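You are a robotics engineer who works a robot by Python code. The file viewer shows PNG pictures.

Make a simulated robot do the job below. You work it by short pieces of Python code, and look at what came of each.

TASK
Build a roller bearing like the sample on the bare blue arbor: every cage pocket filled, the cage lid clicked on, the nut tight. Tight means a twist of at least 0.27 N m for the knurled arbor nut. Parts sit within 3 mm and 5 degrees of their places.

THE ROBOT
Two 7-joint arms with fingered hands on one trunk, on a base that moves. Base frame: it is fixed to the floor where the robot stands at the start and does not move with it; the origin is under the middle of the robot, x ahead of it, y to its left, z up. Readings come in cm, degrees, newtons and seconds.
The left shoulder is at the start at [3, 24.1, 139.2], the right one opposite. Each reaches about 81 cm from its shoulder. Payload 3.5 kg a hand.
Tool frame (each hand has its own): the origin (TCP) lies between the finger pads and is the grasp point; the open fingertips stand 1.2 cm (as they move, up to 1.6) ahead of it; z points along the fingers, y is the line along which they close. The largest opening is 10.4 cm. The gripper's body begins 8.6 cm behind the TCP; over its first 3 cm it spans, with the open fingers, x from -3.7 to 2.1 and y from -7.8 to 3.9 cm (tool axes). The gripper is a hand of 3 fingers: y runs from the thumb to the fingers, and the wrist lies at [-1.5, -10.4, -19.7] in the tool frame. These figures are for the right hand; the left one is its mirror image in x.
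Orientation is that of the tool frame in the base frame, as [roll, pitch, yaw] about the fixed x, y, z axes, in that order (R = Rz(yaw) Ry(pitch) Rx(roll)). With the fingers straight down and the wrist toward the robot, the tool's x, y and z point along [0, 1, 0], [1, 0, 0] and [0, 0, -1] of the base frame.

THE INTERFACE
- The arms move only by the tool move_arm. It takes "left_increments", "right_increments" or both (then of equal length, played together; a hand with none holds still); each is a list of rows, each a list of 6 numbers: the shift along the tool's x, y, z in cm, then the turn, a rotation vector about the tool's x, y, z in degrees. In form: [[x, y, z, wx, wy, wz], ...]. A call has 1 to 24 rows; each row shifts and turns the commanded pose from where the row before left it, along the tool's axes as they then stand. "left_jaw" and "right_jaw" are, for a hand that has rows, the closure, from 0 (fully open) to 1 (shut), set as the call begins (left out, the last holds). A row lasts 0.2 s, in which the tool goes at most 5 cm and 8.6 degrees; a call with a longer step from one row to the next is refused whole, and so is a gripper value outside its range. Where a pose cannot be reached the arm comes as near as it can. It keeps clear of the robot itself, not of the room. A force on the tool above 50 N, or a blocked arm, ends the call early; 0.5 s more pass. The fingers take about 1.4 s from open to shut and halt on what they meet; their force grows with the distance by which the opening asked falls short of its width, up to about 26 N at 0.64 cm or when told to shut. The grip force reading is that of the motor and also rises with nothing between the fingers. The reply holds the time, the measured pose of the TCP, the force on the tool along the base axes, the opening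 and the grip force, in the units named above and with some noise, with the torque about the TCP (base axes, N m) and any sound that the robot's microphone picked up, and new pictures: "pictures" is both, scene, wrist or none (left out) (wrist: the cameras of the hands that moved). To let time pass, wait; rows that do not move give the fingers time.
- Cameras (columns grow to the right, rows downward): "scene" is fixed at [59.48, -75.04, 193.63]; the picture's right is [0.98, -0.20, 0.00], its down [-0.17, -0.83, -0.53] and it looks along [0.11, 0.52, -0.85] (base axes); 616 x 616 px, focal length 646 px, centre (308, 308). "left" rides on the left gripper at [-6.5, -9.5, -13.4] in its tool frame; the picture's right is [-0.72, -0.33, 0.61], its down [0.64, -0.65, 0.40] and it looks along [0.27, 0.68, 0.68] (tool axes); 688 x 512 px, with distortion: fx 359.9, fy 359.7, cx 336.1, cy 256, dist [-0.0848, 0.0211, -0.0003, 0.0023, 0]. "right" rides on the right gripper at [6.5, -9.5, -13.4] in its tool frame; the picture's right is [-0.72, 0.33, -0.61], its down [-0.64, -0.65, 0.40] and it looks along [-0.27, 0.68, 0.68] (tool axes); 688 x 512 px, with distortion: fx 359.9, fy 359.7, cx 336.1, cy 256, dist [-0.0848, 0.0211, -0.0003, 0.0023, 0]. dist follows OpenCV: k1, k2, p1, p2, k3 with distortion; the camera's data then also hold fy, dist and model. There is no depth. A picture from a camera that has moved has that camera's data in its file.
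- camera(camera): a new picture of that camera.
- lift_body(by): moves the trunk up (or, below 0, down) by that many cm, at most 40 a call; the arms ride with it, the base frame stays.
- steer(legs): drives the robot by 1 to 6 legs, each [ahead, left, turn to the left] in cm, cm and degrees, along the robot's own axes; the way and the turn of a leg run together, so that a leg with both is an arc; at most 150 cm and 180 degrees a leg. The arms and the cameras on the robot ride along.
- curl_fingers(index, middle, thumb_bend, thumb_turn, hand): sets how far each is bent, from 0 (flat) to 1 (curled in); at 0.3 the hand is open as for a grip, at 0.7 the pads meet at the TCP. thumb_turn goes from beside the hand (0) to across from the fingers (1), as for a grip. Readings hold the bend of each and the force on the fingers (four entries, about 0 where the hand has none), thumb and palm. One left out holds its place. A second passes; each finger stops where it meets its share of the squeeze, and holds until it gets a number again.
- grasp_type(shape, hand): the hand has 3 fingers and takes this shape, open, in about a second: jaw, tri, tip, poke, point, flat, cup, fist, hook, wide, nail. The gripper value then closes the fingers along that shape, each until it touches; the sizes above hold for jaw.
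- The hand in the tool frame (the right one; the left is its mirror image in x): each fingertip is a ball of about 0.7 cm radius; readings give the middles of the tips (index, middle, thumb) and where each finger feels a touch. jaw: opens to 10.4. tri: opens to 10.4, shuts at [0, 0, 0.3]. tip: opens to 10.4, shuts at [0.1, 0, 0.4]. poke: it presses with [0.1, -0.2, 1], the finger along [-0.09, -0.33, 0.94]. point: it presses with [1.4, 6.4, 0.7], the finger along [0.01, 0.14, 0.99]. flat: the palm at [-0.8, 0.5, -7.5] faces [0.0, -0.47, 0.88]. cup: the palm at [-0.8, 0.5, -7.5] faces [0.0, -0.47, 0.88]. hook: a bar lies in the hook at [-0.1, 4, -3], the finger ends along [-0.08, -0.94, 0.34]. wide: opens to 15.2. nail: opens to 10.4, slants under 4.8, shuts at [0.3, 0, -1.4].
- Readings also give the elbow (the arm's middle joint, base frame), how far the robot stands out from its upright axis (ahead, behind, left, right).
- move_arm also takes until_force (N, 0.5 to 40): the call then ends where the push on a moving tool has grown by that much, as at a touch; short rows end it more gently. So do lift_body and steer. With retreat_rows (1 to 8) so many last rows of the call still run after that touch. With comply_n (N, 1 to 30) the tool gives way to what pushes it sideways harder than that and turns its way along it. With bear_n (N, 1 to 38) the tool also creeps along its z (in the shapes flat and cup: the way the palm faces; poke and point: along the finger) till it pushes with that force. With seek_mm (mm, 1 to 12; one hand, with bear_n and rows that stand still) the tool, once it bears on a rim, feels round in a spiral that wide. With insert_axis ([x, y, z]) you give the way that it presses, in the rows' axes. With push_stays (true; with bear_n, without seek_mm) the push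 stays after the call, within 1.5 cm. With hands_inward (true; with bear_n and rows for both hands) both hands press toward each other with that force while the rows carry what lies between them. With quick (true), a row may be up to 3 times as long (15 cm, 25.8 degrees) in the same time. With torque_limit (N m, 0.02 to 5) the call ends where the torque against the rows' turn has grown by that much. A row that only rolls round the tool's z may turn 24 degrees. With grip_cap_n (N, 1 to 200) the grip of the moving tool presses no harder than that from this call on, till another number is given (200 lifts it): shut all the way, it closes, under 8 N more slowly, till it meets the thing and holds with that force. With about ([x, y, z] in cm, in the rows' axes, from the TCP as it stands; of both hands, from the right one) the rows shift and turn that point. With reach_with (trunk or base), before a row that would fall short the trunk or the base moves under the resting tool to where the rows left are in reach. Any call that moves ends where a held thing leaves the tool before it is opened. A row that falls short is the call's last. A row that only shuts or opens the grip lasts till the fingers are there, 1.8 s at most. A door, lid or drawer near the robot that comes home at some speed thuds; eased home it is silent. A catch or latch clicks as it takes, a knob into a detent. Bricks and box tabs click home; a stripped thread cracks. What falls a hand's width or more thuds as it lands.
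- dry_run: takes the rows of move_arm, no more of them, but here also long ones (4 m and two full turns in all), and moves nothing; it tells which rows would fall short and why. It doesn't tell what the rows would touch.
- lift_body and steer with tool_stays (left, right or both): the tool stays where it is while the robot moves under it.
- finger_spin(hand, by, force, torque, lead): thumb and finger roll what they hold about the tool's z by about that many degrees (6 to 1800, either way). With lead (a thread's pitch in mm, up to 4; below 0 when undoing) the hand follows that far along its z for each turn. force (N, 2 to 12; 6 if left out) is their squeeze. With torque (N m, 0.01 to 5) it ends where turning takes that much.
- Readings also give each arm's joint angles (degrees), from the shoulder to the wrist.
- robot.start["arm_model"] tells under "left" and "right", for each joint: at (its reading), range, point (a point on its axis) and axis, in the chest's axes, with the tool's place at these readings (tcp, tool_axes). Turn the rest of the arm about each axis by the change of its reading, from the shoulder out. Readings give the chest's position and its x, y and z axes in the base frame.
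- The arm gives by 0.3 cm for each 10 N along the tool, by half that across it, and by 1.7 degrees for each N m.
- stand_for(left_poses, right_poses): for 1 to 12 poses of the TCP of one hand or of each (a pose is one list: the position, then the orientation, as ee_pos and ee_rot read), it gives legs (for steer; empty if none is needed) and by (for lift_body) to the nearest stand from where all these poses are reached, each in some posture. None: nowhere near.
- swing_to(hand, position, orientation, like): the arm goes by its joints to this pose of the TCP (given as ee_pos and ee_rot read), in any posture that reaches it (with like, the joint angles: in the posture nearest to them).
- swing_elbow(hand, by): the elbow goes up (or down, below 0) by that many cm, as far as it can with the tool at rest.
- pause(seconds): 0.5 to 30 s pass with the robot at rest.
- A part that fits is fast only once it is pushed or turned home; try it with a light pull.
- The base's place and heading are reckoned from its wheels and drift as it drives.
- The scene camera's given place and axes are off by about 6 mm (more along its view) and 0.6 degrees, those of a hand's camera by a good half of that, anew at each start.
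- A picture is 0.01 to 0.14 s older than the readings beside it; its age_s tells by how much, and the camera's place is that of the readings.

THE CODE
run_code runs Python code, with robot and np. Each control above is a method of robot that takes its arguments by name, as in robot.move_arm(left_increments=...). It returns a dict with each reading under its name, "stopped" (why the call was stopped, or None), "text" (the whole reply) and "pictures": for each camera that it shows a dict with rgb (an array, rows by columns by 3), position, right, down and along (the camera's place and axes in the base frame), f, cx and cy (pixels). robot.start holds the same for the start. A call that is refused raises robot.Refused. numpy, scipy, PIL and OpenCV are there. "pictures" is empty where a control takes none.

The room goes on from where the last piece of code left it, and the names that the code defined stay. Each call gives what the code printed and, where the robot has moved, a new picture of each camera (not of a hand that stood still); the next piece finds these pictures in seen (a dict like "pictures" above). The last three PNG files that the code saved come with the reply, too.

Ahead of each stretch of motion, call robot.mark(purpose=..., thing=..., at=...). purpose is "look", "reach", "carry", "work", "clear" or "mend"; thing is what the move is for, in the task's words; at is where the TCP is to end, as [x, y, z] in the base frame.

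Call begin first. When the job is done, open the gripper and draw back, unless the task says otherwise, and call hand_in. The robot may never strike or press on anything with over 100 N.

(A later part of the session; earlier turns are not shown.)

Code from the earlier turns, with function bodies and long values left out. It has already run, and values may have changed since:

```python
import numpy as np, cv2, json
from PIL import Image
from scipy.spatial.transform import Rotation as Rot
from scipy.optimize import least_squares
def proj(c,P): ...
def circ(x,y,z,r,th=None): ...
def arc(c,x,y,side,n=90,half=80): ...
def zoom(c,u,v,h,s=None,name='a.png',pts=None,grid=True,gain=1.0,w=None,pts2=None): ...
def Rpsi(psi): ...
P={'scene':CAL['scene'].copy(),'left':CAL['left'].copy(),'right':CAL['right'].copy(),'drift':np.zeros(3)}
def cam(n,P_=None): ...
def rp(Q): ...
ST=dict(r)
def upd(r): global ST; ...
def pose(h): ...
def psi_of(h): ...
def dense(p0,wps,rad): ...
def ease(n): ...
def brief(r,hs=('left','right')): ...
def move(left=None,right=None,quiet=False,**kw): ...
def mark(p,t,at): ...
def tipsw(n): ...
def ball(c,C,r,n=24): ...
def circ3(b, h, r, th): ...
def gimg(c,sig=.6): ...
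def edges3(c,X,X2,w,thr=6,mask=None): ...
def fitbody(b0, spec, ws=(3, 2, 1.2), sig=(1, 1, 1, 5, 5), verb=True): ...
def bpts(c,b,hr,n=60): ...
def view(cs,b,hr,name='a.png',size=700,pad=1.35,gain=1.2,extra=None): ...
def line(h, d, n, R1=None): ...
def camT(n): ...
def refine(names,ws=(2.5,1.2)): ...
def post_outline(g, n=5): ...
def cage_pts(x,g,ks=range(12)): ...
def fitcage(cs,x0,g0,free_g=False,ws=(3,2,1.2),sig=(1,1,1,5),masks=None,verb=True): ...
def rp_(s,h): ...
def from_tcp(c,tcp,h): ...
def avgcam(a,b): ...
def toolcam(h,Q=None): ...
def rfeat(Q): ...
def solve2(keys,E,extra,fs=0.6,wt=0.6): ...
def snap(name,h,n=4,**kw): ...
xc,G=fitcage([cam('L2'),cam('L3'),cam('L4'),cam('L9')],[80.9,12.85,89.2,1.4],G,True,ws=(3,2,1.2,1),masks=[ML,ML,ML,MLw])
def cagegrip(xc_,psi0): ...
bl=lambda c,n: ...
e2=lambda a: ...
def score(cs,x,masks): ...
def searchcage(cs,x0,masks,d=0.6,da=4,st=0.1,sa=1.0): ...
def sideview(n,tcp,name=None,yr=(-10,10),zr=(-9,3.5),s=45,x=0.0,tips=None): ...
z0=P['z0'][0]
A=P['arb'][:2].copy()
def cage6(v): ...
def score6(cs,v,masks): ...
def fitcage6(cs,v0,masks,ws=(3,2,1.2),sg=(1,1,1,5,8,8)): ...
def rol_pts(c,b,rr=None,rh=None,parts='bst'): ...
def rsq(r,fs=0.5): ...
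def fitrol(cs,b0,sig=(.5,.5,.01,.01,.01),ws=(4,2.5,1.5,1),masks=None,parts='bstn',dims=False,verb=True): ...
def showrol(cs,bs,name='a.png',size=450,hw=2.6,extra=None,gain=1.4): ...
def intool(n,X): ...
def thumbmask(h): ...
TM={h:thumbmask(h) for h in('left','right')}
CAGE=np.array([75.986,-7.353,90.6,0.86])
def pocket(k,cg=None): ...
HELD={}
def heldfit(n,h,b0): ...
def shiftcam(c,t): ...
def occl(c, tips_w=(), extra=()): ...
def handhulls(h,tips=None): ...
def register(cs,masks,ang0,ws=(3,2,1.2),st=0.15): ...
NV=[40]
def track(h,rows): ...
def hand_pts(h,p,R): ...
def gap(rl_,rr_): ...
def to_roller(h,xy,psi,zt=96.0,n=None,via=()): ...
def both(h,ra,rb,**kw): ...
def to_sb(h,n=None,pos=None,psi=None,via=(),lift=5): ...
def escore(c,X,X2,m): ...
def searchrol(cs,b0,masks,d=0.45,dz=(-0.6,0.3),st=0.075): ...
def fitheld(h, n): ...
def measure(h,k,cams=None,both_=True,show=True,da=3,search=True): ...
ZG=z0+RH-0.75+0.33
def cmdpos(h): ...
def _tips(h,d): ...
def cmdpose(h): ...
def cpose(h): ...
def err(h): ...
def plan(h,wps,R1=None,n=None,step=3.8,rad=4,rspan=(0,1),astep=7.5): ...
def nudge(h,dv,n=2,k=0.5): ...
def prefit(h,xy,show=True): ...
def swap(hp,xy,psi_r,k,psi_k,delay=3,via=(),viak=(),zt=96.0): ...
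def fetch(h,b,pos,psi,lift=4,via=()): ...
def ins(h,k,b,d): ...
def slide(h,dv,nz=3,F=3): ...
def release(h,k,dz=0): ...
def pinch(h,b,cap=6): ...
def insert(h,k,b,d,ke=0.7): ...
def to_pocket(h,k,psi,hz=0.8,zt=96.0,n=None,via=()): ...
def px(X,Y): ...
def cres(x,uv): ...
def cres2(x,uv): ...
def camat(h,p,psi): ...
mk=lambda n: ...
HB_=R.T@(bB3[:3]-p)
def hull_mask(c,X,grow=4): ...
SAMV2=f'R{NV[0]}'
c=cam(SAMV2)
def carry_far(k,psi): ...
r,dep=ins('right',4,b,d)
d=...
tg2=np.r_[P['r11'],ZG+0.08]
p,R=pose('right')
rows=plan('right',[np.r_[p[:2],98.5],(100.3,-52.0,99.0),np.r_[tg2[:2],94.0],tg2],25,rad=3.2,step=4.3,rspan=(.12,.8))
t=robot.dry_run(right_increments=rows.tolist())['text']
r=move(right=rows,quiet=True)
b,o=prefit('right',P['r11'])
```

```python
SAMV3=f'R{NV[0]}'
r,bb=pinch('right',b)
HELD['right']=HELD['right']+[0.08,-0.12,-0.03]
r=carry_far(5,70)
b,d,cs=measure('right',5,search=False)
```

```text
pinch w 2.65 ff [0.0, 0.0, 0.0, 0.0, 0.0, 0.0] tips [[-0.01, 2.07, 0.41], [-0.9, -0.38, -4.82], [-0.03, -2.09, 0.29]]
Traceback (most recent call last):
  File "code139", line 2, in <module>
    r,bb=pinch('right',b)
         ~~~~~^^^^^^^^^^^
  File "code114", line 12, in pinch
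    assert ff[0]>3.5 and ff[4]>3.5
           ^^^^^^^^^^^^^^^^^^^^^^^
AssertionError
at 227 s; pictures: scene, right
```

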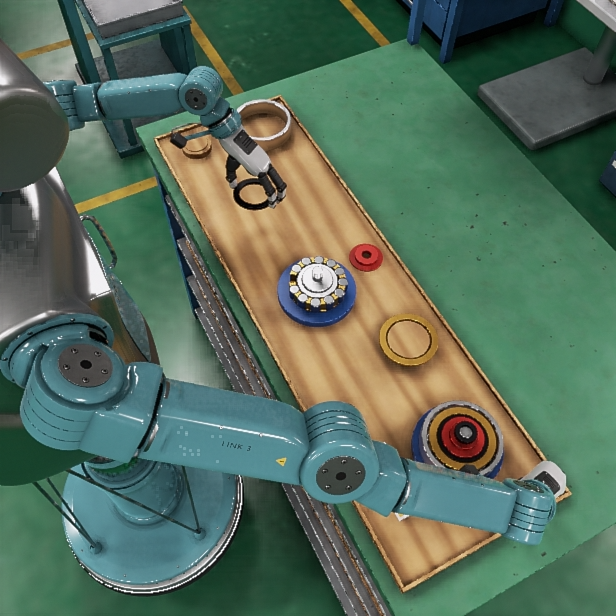

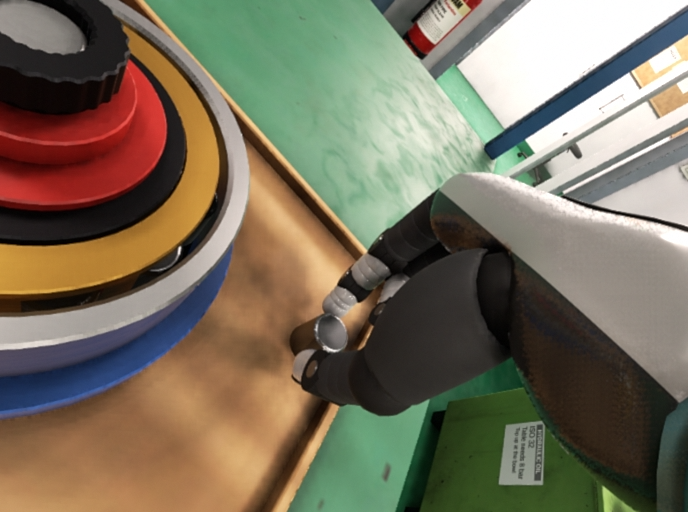

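```python
r=move(right=np.zeros((4,6)),quiet=True)
ff=r['right_finger forces'];print(ff,r['right_gripper_width'],r['right_touch'],err('right'))
assert ff[0]>3.5 and ff[4]>3.5
NV[0]+=1;n=f'R{NV[0]}';snap(n,'right',3);bb=heldfit(n,'right',b)
HELD['right']=HELD['right']+[0.08,-0.12,-0.03]
r=carry_far(5,70)
b,d,cs=measure('right',5,search=False)
```

```text
[5.5, 0.0, 0.0, 0.1, 5.6, 0.0] 1.39 [[0.01, 0.78, 0.44], None, [-0.14, -1.14, 0.39]] [ 0.076 -0.054  0.139]
roller [101.273 -54.1    85.797   0.      0.   ] n [14] med 0.29
held right [-0.183 -0.11   2.243]
20 gap 9.0
None [-0.128  0.043  0.317] [5.1, 0.0, 0.1, 0.1, 4.9, 0.0] [6.8, 2.1, 0.1, 0.0, 8.5, 0.1]
register ang -0.26 [ 0.04   0.035 -0.099  0.1   -0.087 -0.049] n [104, 113] med 0.3
roller [71.174 -5.958 91.653  0.424  0.558] n [17, 49] med 0.37
pocket 5 at 164.7: offset [-0.085  0.105] radial 0.11 tang -0.08 height 1.05 tilt [0.424 0.558]  held [-0.099 -0.196  2.177] (was [-0.103 -0.23   2.213])
at 233 s; pictures: scene, right, a.png
```

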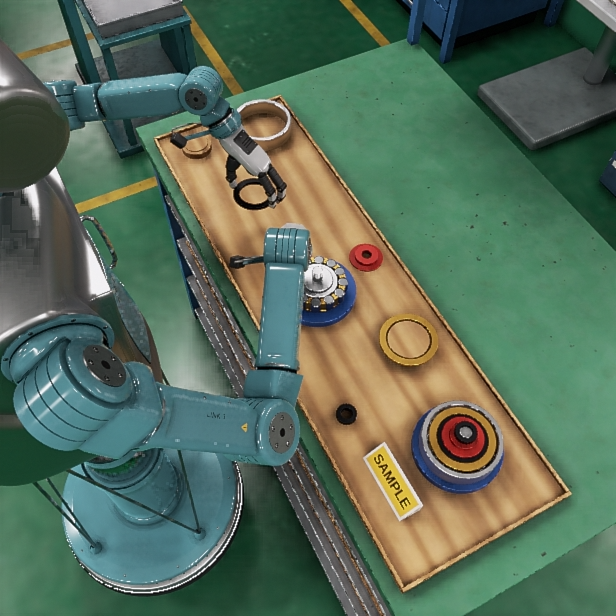

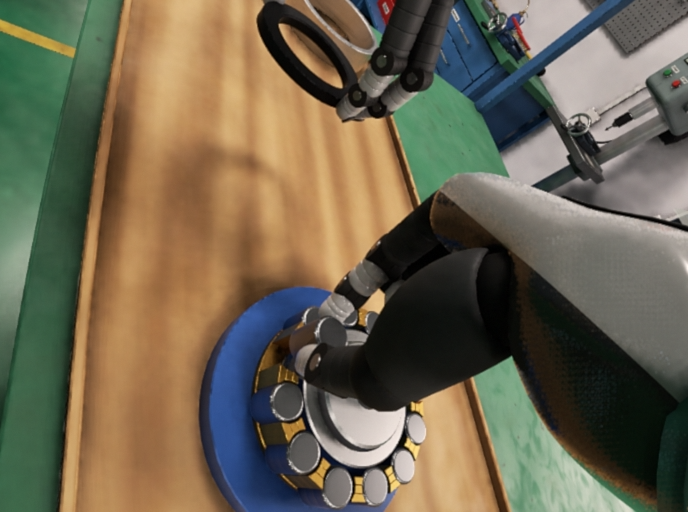

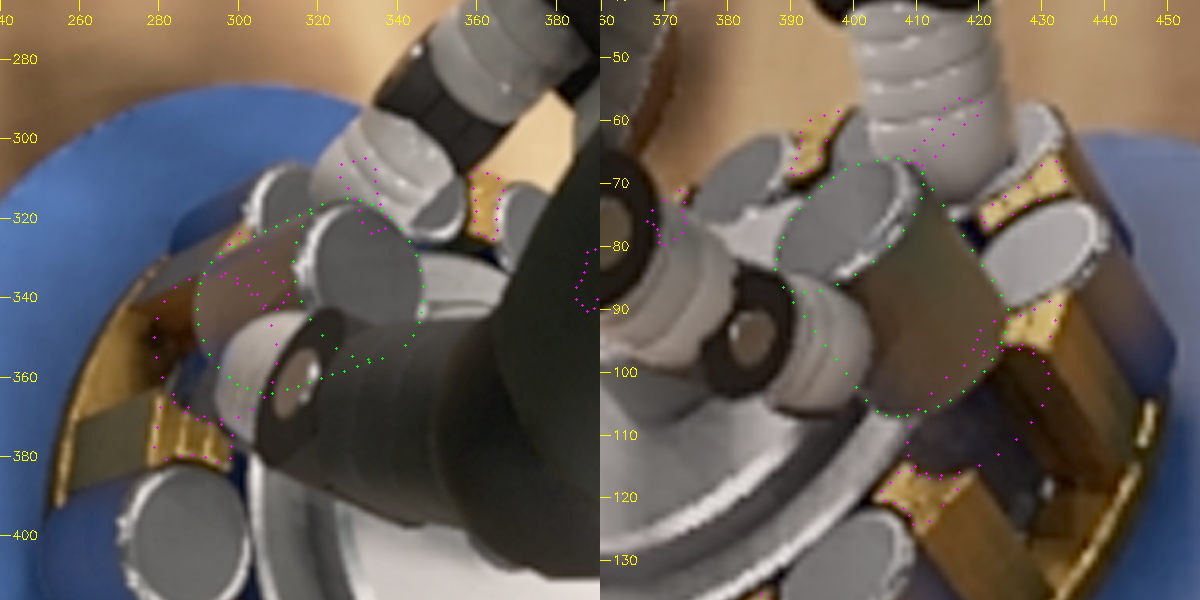

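```python
print(err('right'))
HELD['right'][2]-=0.1
r,dep=ins('right',5,b,d)
if dep<0.4 or r['stopped']: b,d,cs=measure('right',5,search=False)
else:
    release('right',5)
    cL=snap('Lall','left',4);zoom(cL,400,125,85,gain=1.3)
```

```text
[-0.087  0.079  0.278]
insert right asked [ 0.024 -0.049 -1.761] got [ 0.08 -0.05 -1.9 ] F [-0.6, -0.9, -0.8] None
depth 0.85
released 3.56 []
at 236 s; pictures: scene, right, a.png
```

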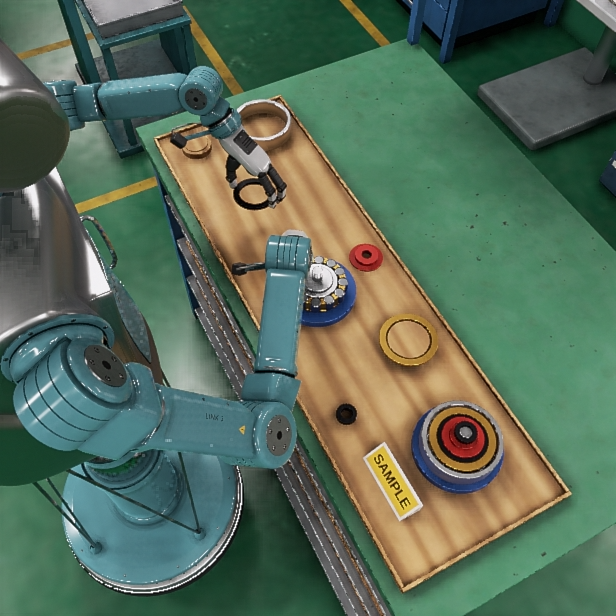

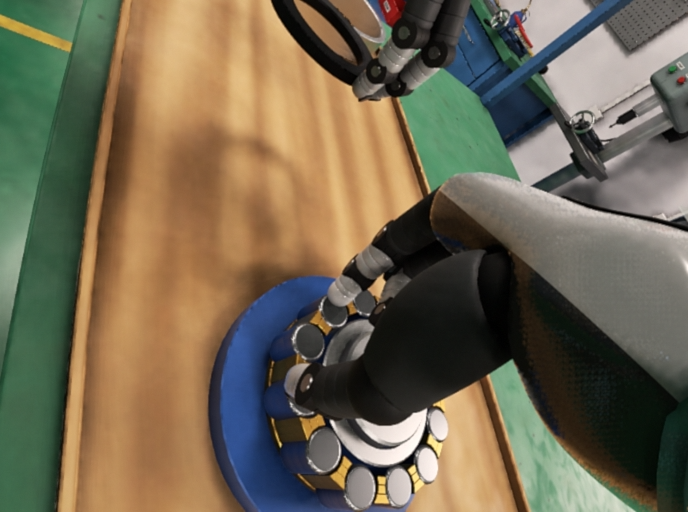

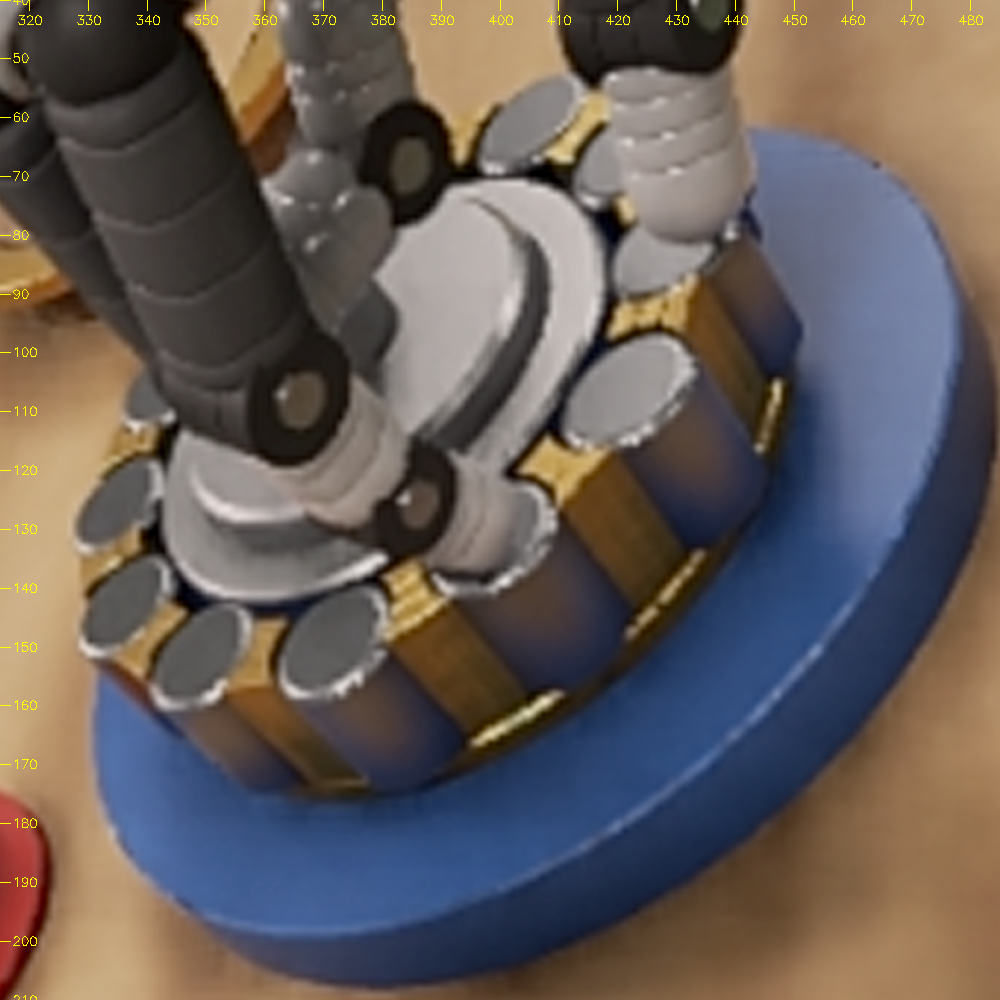

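```python
LID=np.r_[P['lid'][:2],z0+2.13]
for psi in (61,76,91,106):
    c=camat('right',LID+[0,0,3.0],psi);print(psi,proj(c,np.array([[*A,91.5],[A[0]-5,A[1]+2,91.5],LID])).round(0),c['position'].round(1))
cL=snap('Lblk5','left',3);p,R=pose('left')
bB5=fitbody(np.r_[p+R@HB_,0,0],[(cL,0,4.27,np.arange(-130,-60,3)+0.0,None),(cL,-0.58,4.27,np.arange(-205,-145,3)+0.0,None),(cL,-0.1,3.02,np.arange(-220,-130,4)+0.0,None),(cL,-0.5,3.02,np.arange(-90,0,4)+0.0,None)],sig=(.3,.3,.05,2,2),ws=(3,2,1.2))
print('in tool',R.T@(bB5[:3]-p),HB_)
view([cL],bB5,[(0,4.27),(-0.58,4.27),(-0.1,3.02),(-0.5,3.02)],size=800,gain=2.0,pad=1.3)
```

```text
61 [[  62.  -29.]
 [ -86. -152.]
 [ 295.  345.]] [ 80.3 -26.7 104.2]
76 [[169.  -9.]
 [100. -87.]
 [295. 345.]] [ 81.9 -29.2 104.2]
91 [[251.  21.]
 [210. -41.]
 [295. 345.]] [ 84.1 -31.2 104.2]
106 [[316.  56.]
 [292.   5.]
 [295. 345.]] [ 86.8 -32.6 104.2]
body [66.745 12.361 96.176 -0.76  -0.175] n 69 med 0.43
in tool [ 0.259  0.011 -0.046] [ 0.124  0.074 -0.   ]
at 236 s; pictures: a.png
```

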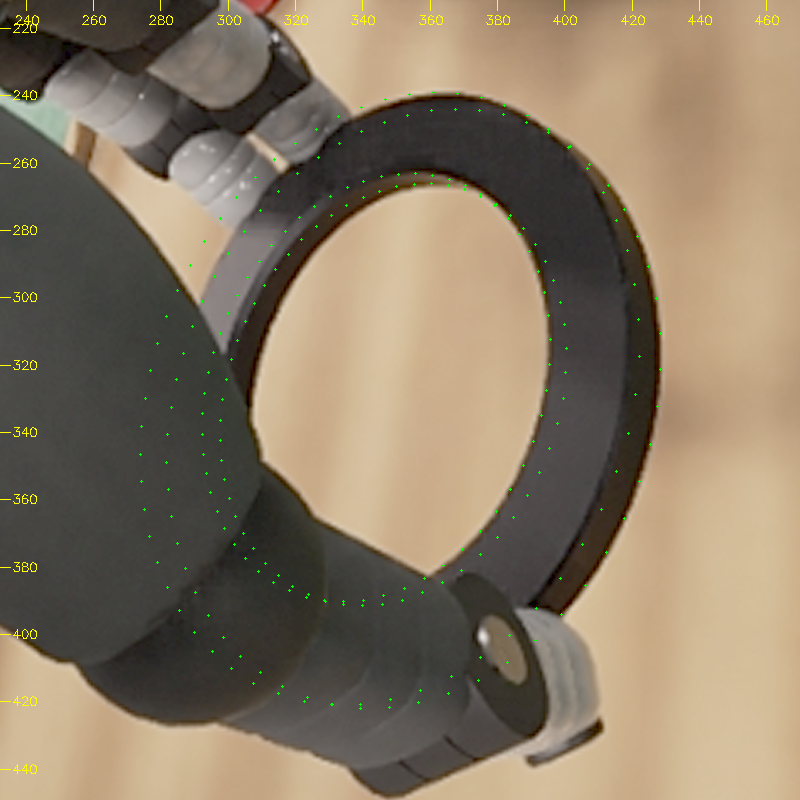

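```python
cR=snap('Rblk5','right',4)
def ringpts(c,b,Ro,Ri,h,ch=0.1,n=120):
    # visible silhouette arcs of a flat ring; b = top centre + tilts
    Rm=Rot.from_rotvec(np.radians([b[3],b[4],0])).as_matrix();v=Rm.T@(c['position']-b[:3]);a=np.arctan2(v[1],v[0]);dist=np.hypot(v[0],v[1])
    out=[]
    def seg(hh,r,side):
        half=np.degrees(np.arccos(min(0.99,r/dist)))
        th=a+np.radians(np.linspace(-half+8,half-8,n//3)) if side=='near' else a+np.pi+np.radians(np.linspace(-(180-half)+8,180-half-8,n//3))
        out.append((hh,r,th))
    seg(0,Ro-0.02,'far');seg(-h,Ro-0.02,'near');seg(-ch*0.7,Ri+0.02,'near');seg(-h+ch*0.7,Ri+0.02,'far')
    return out
def fitring(cs,b0,dims,masks,sig=(.5,.5,.5,8,8),ws=(6,4,3,2,1.2),use=None,verb=True):
    b0=np.array(b0,float);b=b0.copy()
    for w in ws:
        E=[]
        for c,m in zip(cs,masks):
            for i,(hh,r_,th) in enumerate(ringpts(c,b,*dims)):
                if use is not None and i not in use: continue
                ok,q,n=edges3(c,circ3(b,hh,r_,th),circ3(b,hh,r_,th+1e-3),w,mask=m)
                if ok.sum()>2: E.append((c,hh,r_,th[ok],q[ok],n[ok]))
        def F(b): return np.r_[rsq(np.concatenate([np.sum((proj(c,circ3(b,hh,r_,th))-q)*n,1) for c,hh,r_,th,q,n in E])),(b-b0)/np.array(sig)]
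        f=least_squares(F,b,x_scale=sig,max_nfev=30);b=f.x
    if verb: print('ring',b,'n',len(f.fun)-5,'med',np.median(np.abs(f.fun[:-5])).round(2))
    return b
def showring(cs,b,dims,name='a.png',size=700,pad=1.35,gain=1.6,extra=None):
    ims=[]
    for c in cs:
        Q=np.vstack([proj(c,circ3(b,hh,r_,th)) for hh,r_,th in ringpts(c,b,*dims)]);m=(Q.max(0)+Q.min(0))/2;h=(Q.max(0)-Q.min(0)).max()/2*pad
        ims.append(zoom(c,m[0],m[1],h,s=size/(2*h),name=None,pts=Q,gain=gain,pts2=None if extra is None else proj(c,extra))[:size,:size])
    Image.fromarray(np.hstack(ims)).save(name)
m=np.zeros((512,688),np.uint8);cv2.fillPoly(m,[np.array([(0,150),(240,150),(338,235),(322,255),(300,285),(293,300),(312,345),(332,365),(380,380),(412,395),(412,440),(340,455),(0,512)])],1);MLb=m>0
DB=(4.27,3.02,0.58,0.1)
yv=R[:,1];best=None
for t in (-10,-5,5,10):
    bb=fitring([cL,cR],np.r_[p+R@HB_,t*yv[:2]],DB,[MLb,None])
    if t==-10: bBa=bb
    if t==10: bBb=bb
showring([cL,cR],bBa,DB,name='a.png');showring([cL,cR],bBb,DB,name='b.png');print(yv,ST['left_touch'],ST['left_finger forces'])
```

```text
ring [66.733 12.356 95.845 -6.148  4.675] n 127 med 0.38
ring [66.648 12.362 95.991 -3.289  5.035] n 116 med 0.27
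ring [66.665 12.344 96.371  3.291 -0.407] n 105 med 0.45
ring [66.828 12.26  96.192  5.876 -3.568] n 82 med 0.47
[ 0.766 -0.643 -0.   ] [[-0.45, 4.36, 0.4], [0.97, 4.28, 0.37], [-0.01, -4.06, 0.34]] [6.8, 2.0, 0.1, 0.1, 8.5, 0.1]
at 236 s; pictures: a.png, b.png
```

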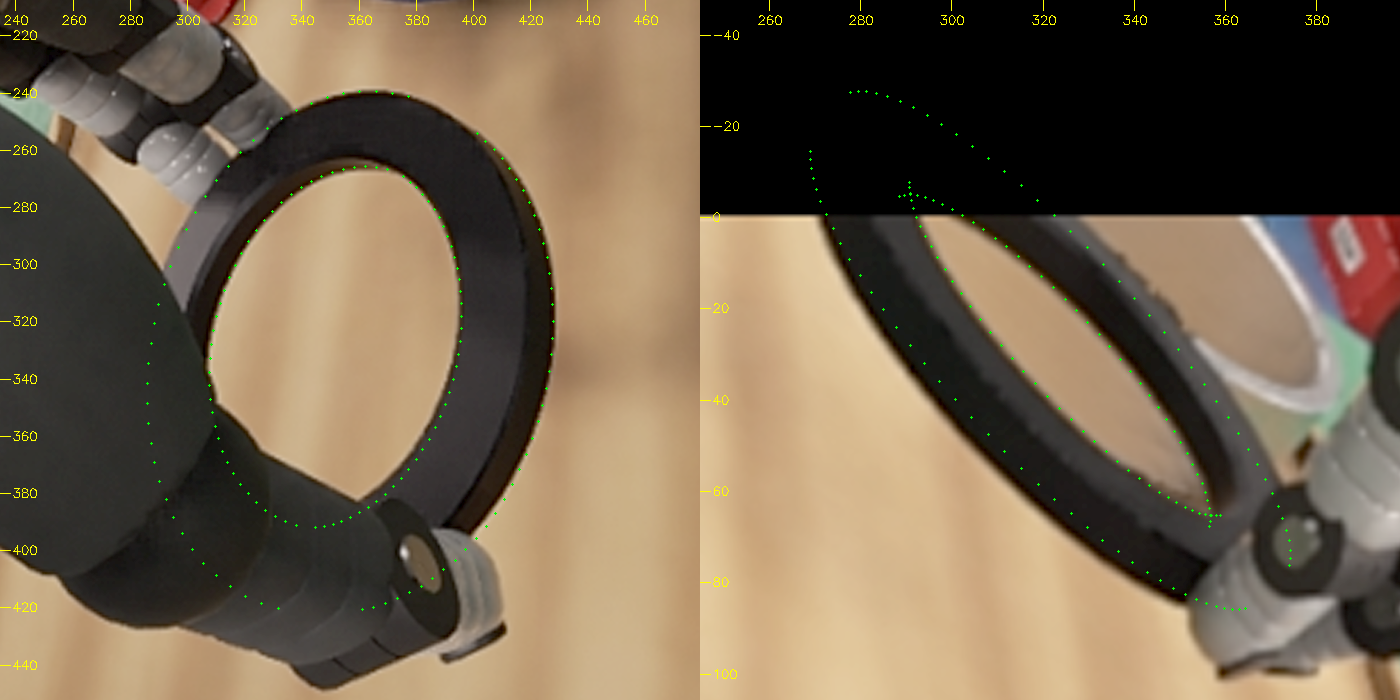

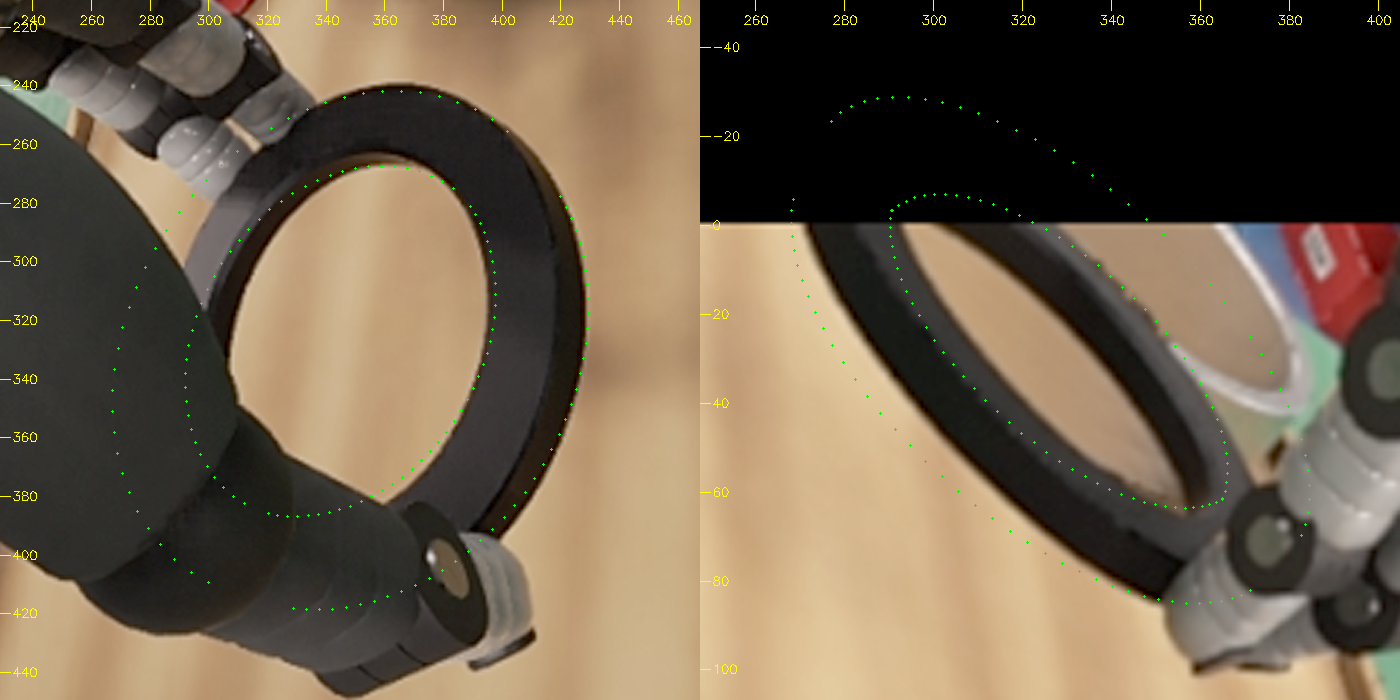

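```python
for h_ in (0.6,0.7,0.8):
    DB=(4.27,3.02,h_,0.1);bb=fitring([cL,cR],[66.68,12.36,96.05,-4.5,4.3],DB,[MLb,None],ws=(4,3,2,1.2));print(h_,R.T@(bb[:3]-p),R.T@np.r_[bb[3:],0])
    if h_==0.7: bB5=bb
DB=(4.27,3.02,0.7,0.1);showring([cL,cR],bB5,DB)
for off,psi in (((0,0,6),91),((-2,-2,6),91),((-4,-2,7),91),((-5,-3,7),76),((-6,-3,7),61),((-8,-3,7),61)):
    c=camat('right',LID+off,psi);print(off,psi,proj(c,np.array([[*A,91.5],[A[0]-4.5,A[1]+1,92],LID])).round(0).tolist())
```

```text
ring [66.665 12.36  95.989 -3.358  5.014] n 125 med 0.3
0.6 [ 0.206 -0.049  0.142] [ 1.682 -5.795  0.003]
ring [66.772 12.324 95.945 -3.32   4.469] n 171 med 0.29
0.7 [0.247 0.056 0.185] [ 1.29  -5.416  0.002]
ring [66.81  12.319 95.961 -4.203  3.774] n 192 med 0.23
0.8 [0.268 0.088 0.17 ] [ 0.19  -5.646  0.   ]
(0, 0, 6) 91 [[231.0, 55.0], [194.0, -1.0], [268.0, 356.0]]
(-2, -2, 6) 91 [[265.0, 68.0], [230.0, 16.0], [306.0, 349.0]]
(-4, -2, 7) 91 [[278.0, 97.0], [244.0, 46.0], [319.0, 369.0]]
(-5, -3, 7) 76 [[233.0, 74.0], [185.0, 22.0], [331.0, 343.0]]
(-6, -3, 7) 61 [[176.0, 64.0], [107.0, 10.0], [334.0, 325.0]]
(-8, -3, 7) 61 [[205.0, 78.0], [142.0, 28.0], [354.0, 329.0]]
at 236 s; pictures: a.png
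```

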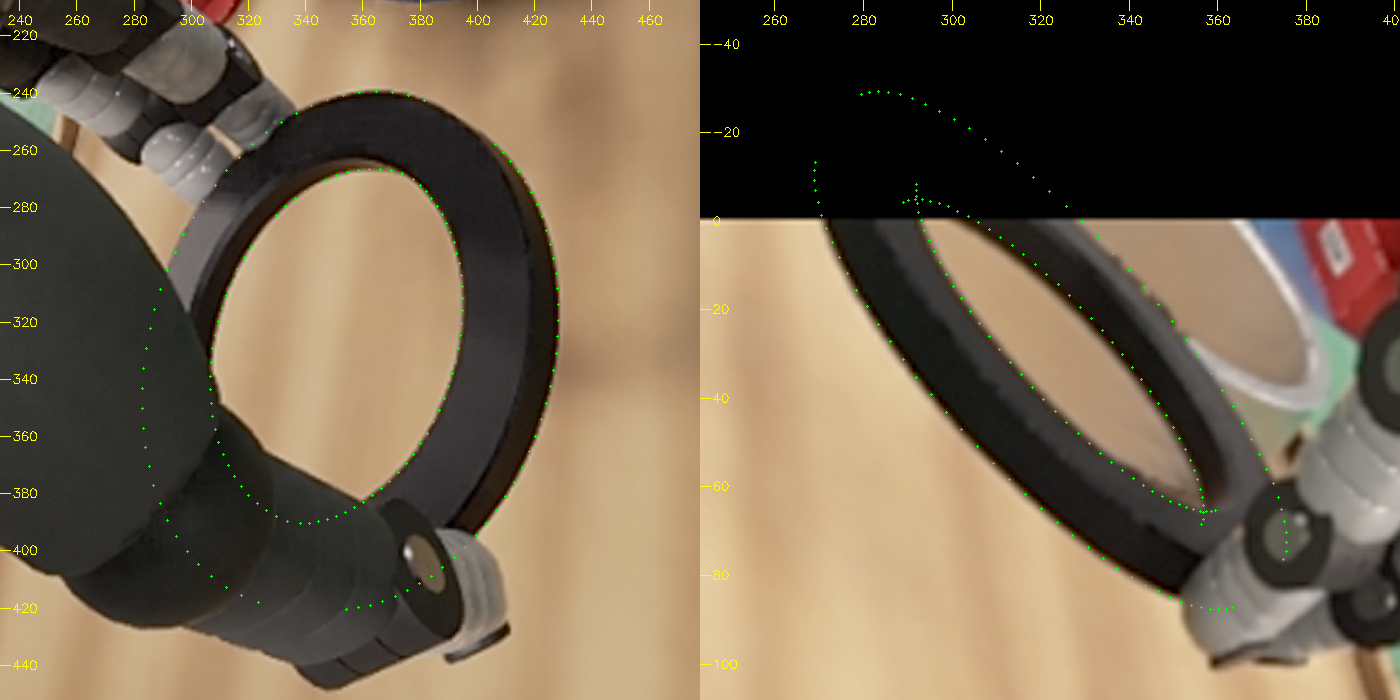

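```python
DB=(4.27,3.02,0.78,0.1);HBK=np.array([0.265,0.08,0.17])
Rl=Rpsi(-40)@Rot.from_rotvec([0,np.radians(5.8),0]).as_matrix()
tl=np.r_[A,91.15+0.65+0.78]-Rl@HBK
p,R=pose('right');tr=LID+[-5.5,-3.5,7]
rr=plan('right',[np.r_[p[:2],97.2],np.r_[tr[:2],96.5]+[-2,2,0],tr],70,rad=3,step=3.6)
rl=plan('left',[np.r_[tl[:2],96.6],tl],Rl,rad=2,step=3.2,rspan=(.1,.8))
rl=np.vstack([np.zeros((5,6)),rl]);print(len(rl),len(rr))
mark('carry','black ring',tl)
r=both('left',rl,rr,quiet=True);print(r['stopped'],pose('left')[0]-tl,pose('right')[0]-tr,r['left_finger forces'])
cL=snap('Lblk6','left',3);cR=snap('Rblk6','right',3)
p,R=pose('left');b0=np.r_[p+R@HBK,0,0]
showring([cL,cR],b0,DB,extra=np.vstack([cage_pts(CAGE,G)[0],circ(*A,91.15,2.87),circ(*A,93.8,0.8)]),pad=1.5,size=800)
```

```text
15 11
gap 8.9 rows 15 11
None [-0.147 -0.106  0.058] [-0.102  0.138 -0.217] [6.9, 1.6, 0.0, 0.0, 8.4, 0.0]
at 239 s; pictures: scene, right, left, a.png
```

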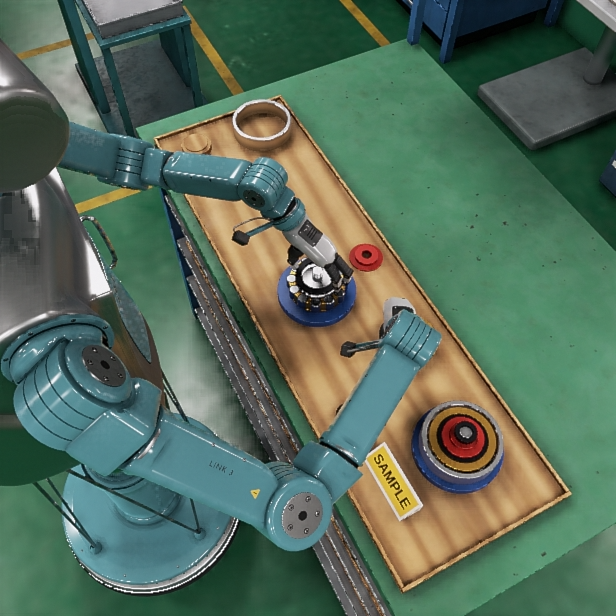

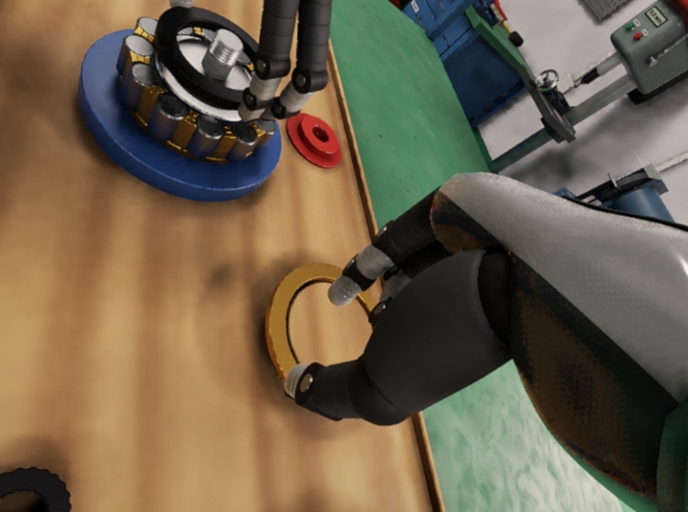

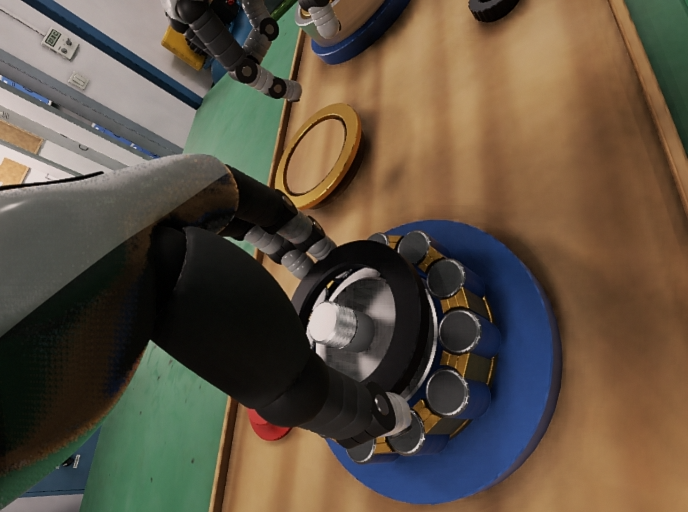

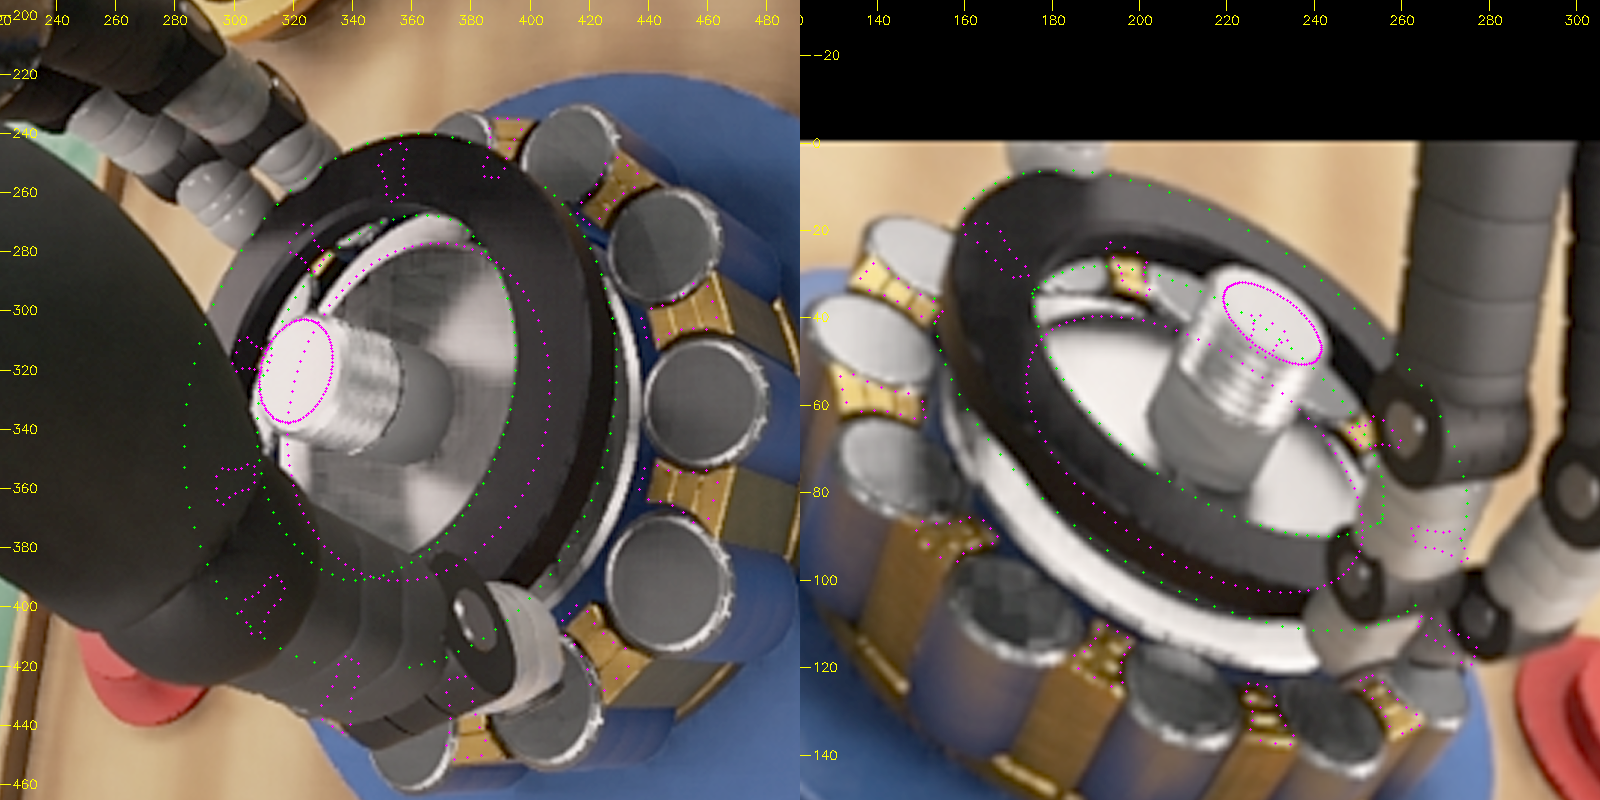

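```python
def regarb(cs,masks,feats,st=0.15,ws=(3,2,1.2),cage=True,cmasks=None):
    # feats: (z,r,side) circles on the arbor axis; one shift per camera
    out=[];ts=[]
    for i,(c,m) in enumerate(zip(cs,masks)):
        gimg(c);t=np.zeros(3)
        X=[];X2=[]
        for z,r_,sd in feats:
            th=arc(c,*A,sd,n=int(30+12*r_));X.append(circ(*A,z,r_,th));X2.append(circ(*A,z,r_,th+1e-3))
        if cage: a,b_=cage_pts(CAGE,G);X.append(a);X2.append(b_)
        X=np.vstack(X);X2=np.vstack(X2)
        for w in ws:
            ok,q,nn=edges3(shiftcam(c,t),X,X2,w,thr=8,mask=m)
            f=least_squares(lambda t:np.r_[rsq(np.sum((proj(shiftcam(c,t),X)-q)*nn,1)[ok]),t/st],t,x_scale=st,max_nfev=20);t=f.x
        print('reg',t,int(ok.sum()),np.median(np.abs(f.fun[:-3])).round(2));out.append(shiftcam(c,t));ts.append(t)
    return out,ts
def ring_mask(c,b,Ro,Ri,h,grow=2):
    m=np.zeros((512,688),np.uint8);th=np.linspace(0,2*np.pi,49)
    for a0,a1 in zip(th[:-1],th[1:]):
        X=np.vstack([circ3(b,hh,r_,np.array([a0,a1])) for hh in (0,-h) for r_ in (Ro,Ri)])
        cv2.fillConvexPoly(m,cv2.convexHull(np.round(proj(c,X)).astype(np.int32)),1)
    return cv2.dilate(m,np.ones((2*grow+1,2*grow+1),np.uint8))>0
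def pm(*polys):
    m=np.zeros((512,688),np.uint8)
    for p_ in polys: cv2.fillPoly(m,[np.array(p_,np.int32)],1)
    return m>0
mRf=pm([(250,0),(335,0),(330,90),(290,125),(238,125),(240,90)])
ms=[MLb|ring_mask(cL,b0,4.27,3.02,.78),mRf|ring_mask(cR,b0,4.27,3.02,.78)]
cs,ts=regarb([cL,cR],ms,[(91.15,2.9,'far'),(87.68,7.75,'far'),(z0,7.79,'near')])
stud=[hull_mask(c,np.vstack([circ(*A,91.1,1.0),circ(*A,93.95,1.0)]),1) for c in cs]
bk=fitring(cs,b0+np.r_[ts[0],0,0],DB,[MLb|stud[0],mRf|stud[1]],ws=(3,2,1.2))
th=np.linspace(0,6.28,60);cb=circ3(bk,-0.78,0.0,th[:1])[0];print('bottom centre',cb,'offset',cb[:2]-A,'err',err('left'))
showring(cs,bk,DB,extra=np.vstack([cage_pts(CAGE,G)[0],circ(*A,91.15,2.9),circ(*A,93.85,0.85)]),pad=1.3,size=800)
```

```text
reg [0.148 0.013 0.021] 117 0.44
reg [ 0.081 -0.081  0.053] 155 0.34
ring [75.942 -7.517 92.757  1.79  -0.641] n 151 med 0.41
bottom centre [75.951 -7.492 91.978] offset [ 0.002 -0.112] err [-0.15  -0.078  0.07 ]
at 239 s; pictures: scene, a.png
```

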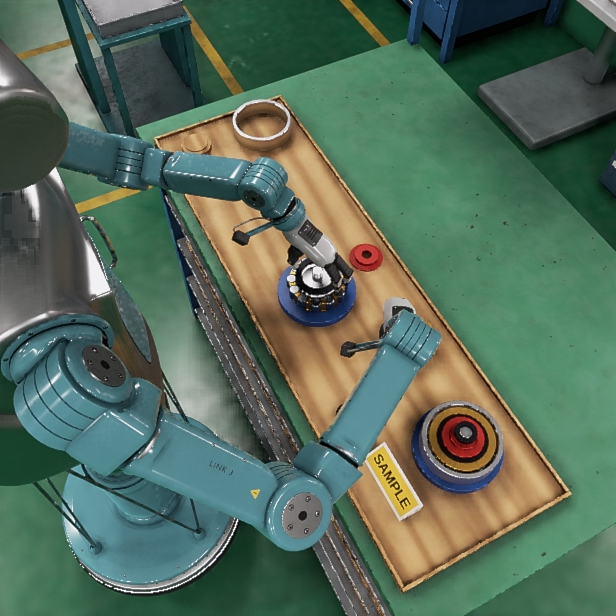

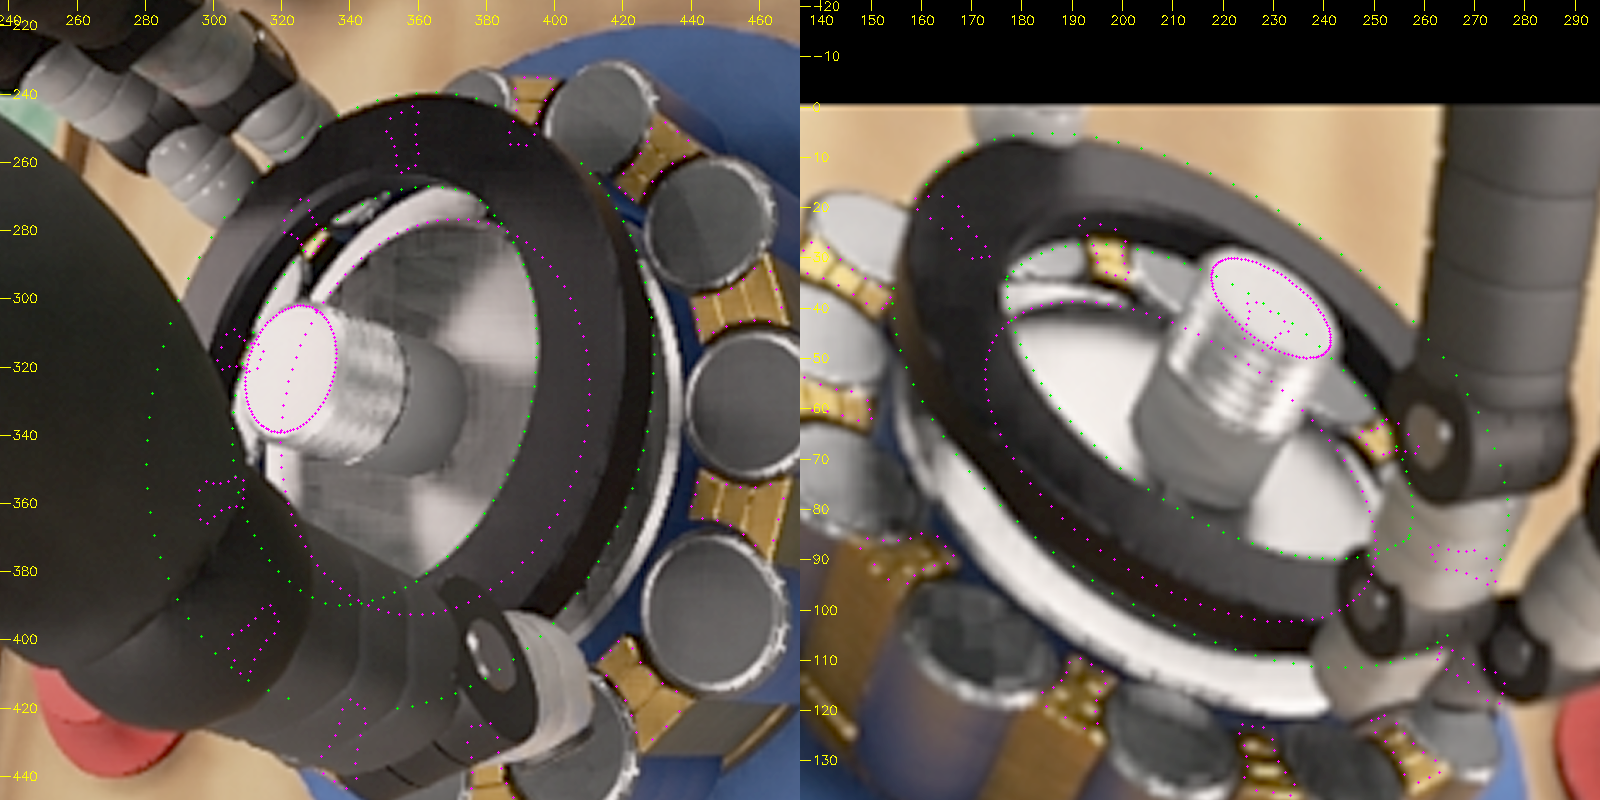

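```python
h='left';p0=pose(h)[0];lat=np.r_[-(cb[:2]-A),0]+0.7*err(h)*[1,1,0]
mark('carry','black ring',p0+[0,0.1,-1.3])
rows=np.vstack([line(h,lat+[0,0,-0.5],1),np.zeros((1,6)),line(h,[0,0,-0.8],4)])
r=move(left=rows,until_force=3.0);print(pose(h)[0]-p0)
cL=snap('Lblk7','left',3);cR=snap('Rblk7','right',3)
p,R=pose('left');b0=bk+np.r_[p-p0,0,0]
showring([shiftcam(cL,ts[0]),shiftcam(cR,ts[1])],b0,DB,pad=1.3,size=800)
```

```text
t 241.0 stopped: stopped in row 6 (left hand): the force on the tool changed by as much as was asked; the commanded pose now lies on the row's line, as far along as the tool got
  left [75.53 -7.58 91.83] rot [-179.9, -5.8, 50.2] F [0.3, 0.9, -1.8] T [-0.03, 0.01, 0.0] w 7.85 gf 8.5 ff [7.3, 1.7, 0.0, 0.0, 8.5, 0.0]
     tips [[-0.57, 4.75, 0.42], [1.11, 4.84, 0.37], [-0.16, -4.61, 0.31]] q [39.7, 13.8, -51.5, 92.1, 34.9, -66.9, -6.5] el [43.44, 13.15, 107.0]
  > left_touch: [[-0.52, 4.35, 0.44], [1.02, 4.31, 0.34], [-0.02, -4.14, 0.31]]
  > left joints allow a turn about the tool's z of: [90.0, -70.0]
  > stopped in row 6 (left hand): the force on the tool changed by as much as was asked; the commanded pose now lies on the row's line, as far along as the tool got
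[-0.03  0.07 -0.95]
at 241 s; pictures: scene, left, a.png
```

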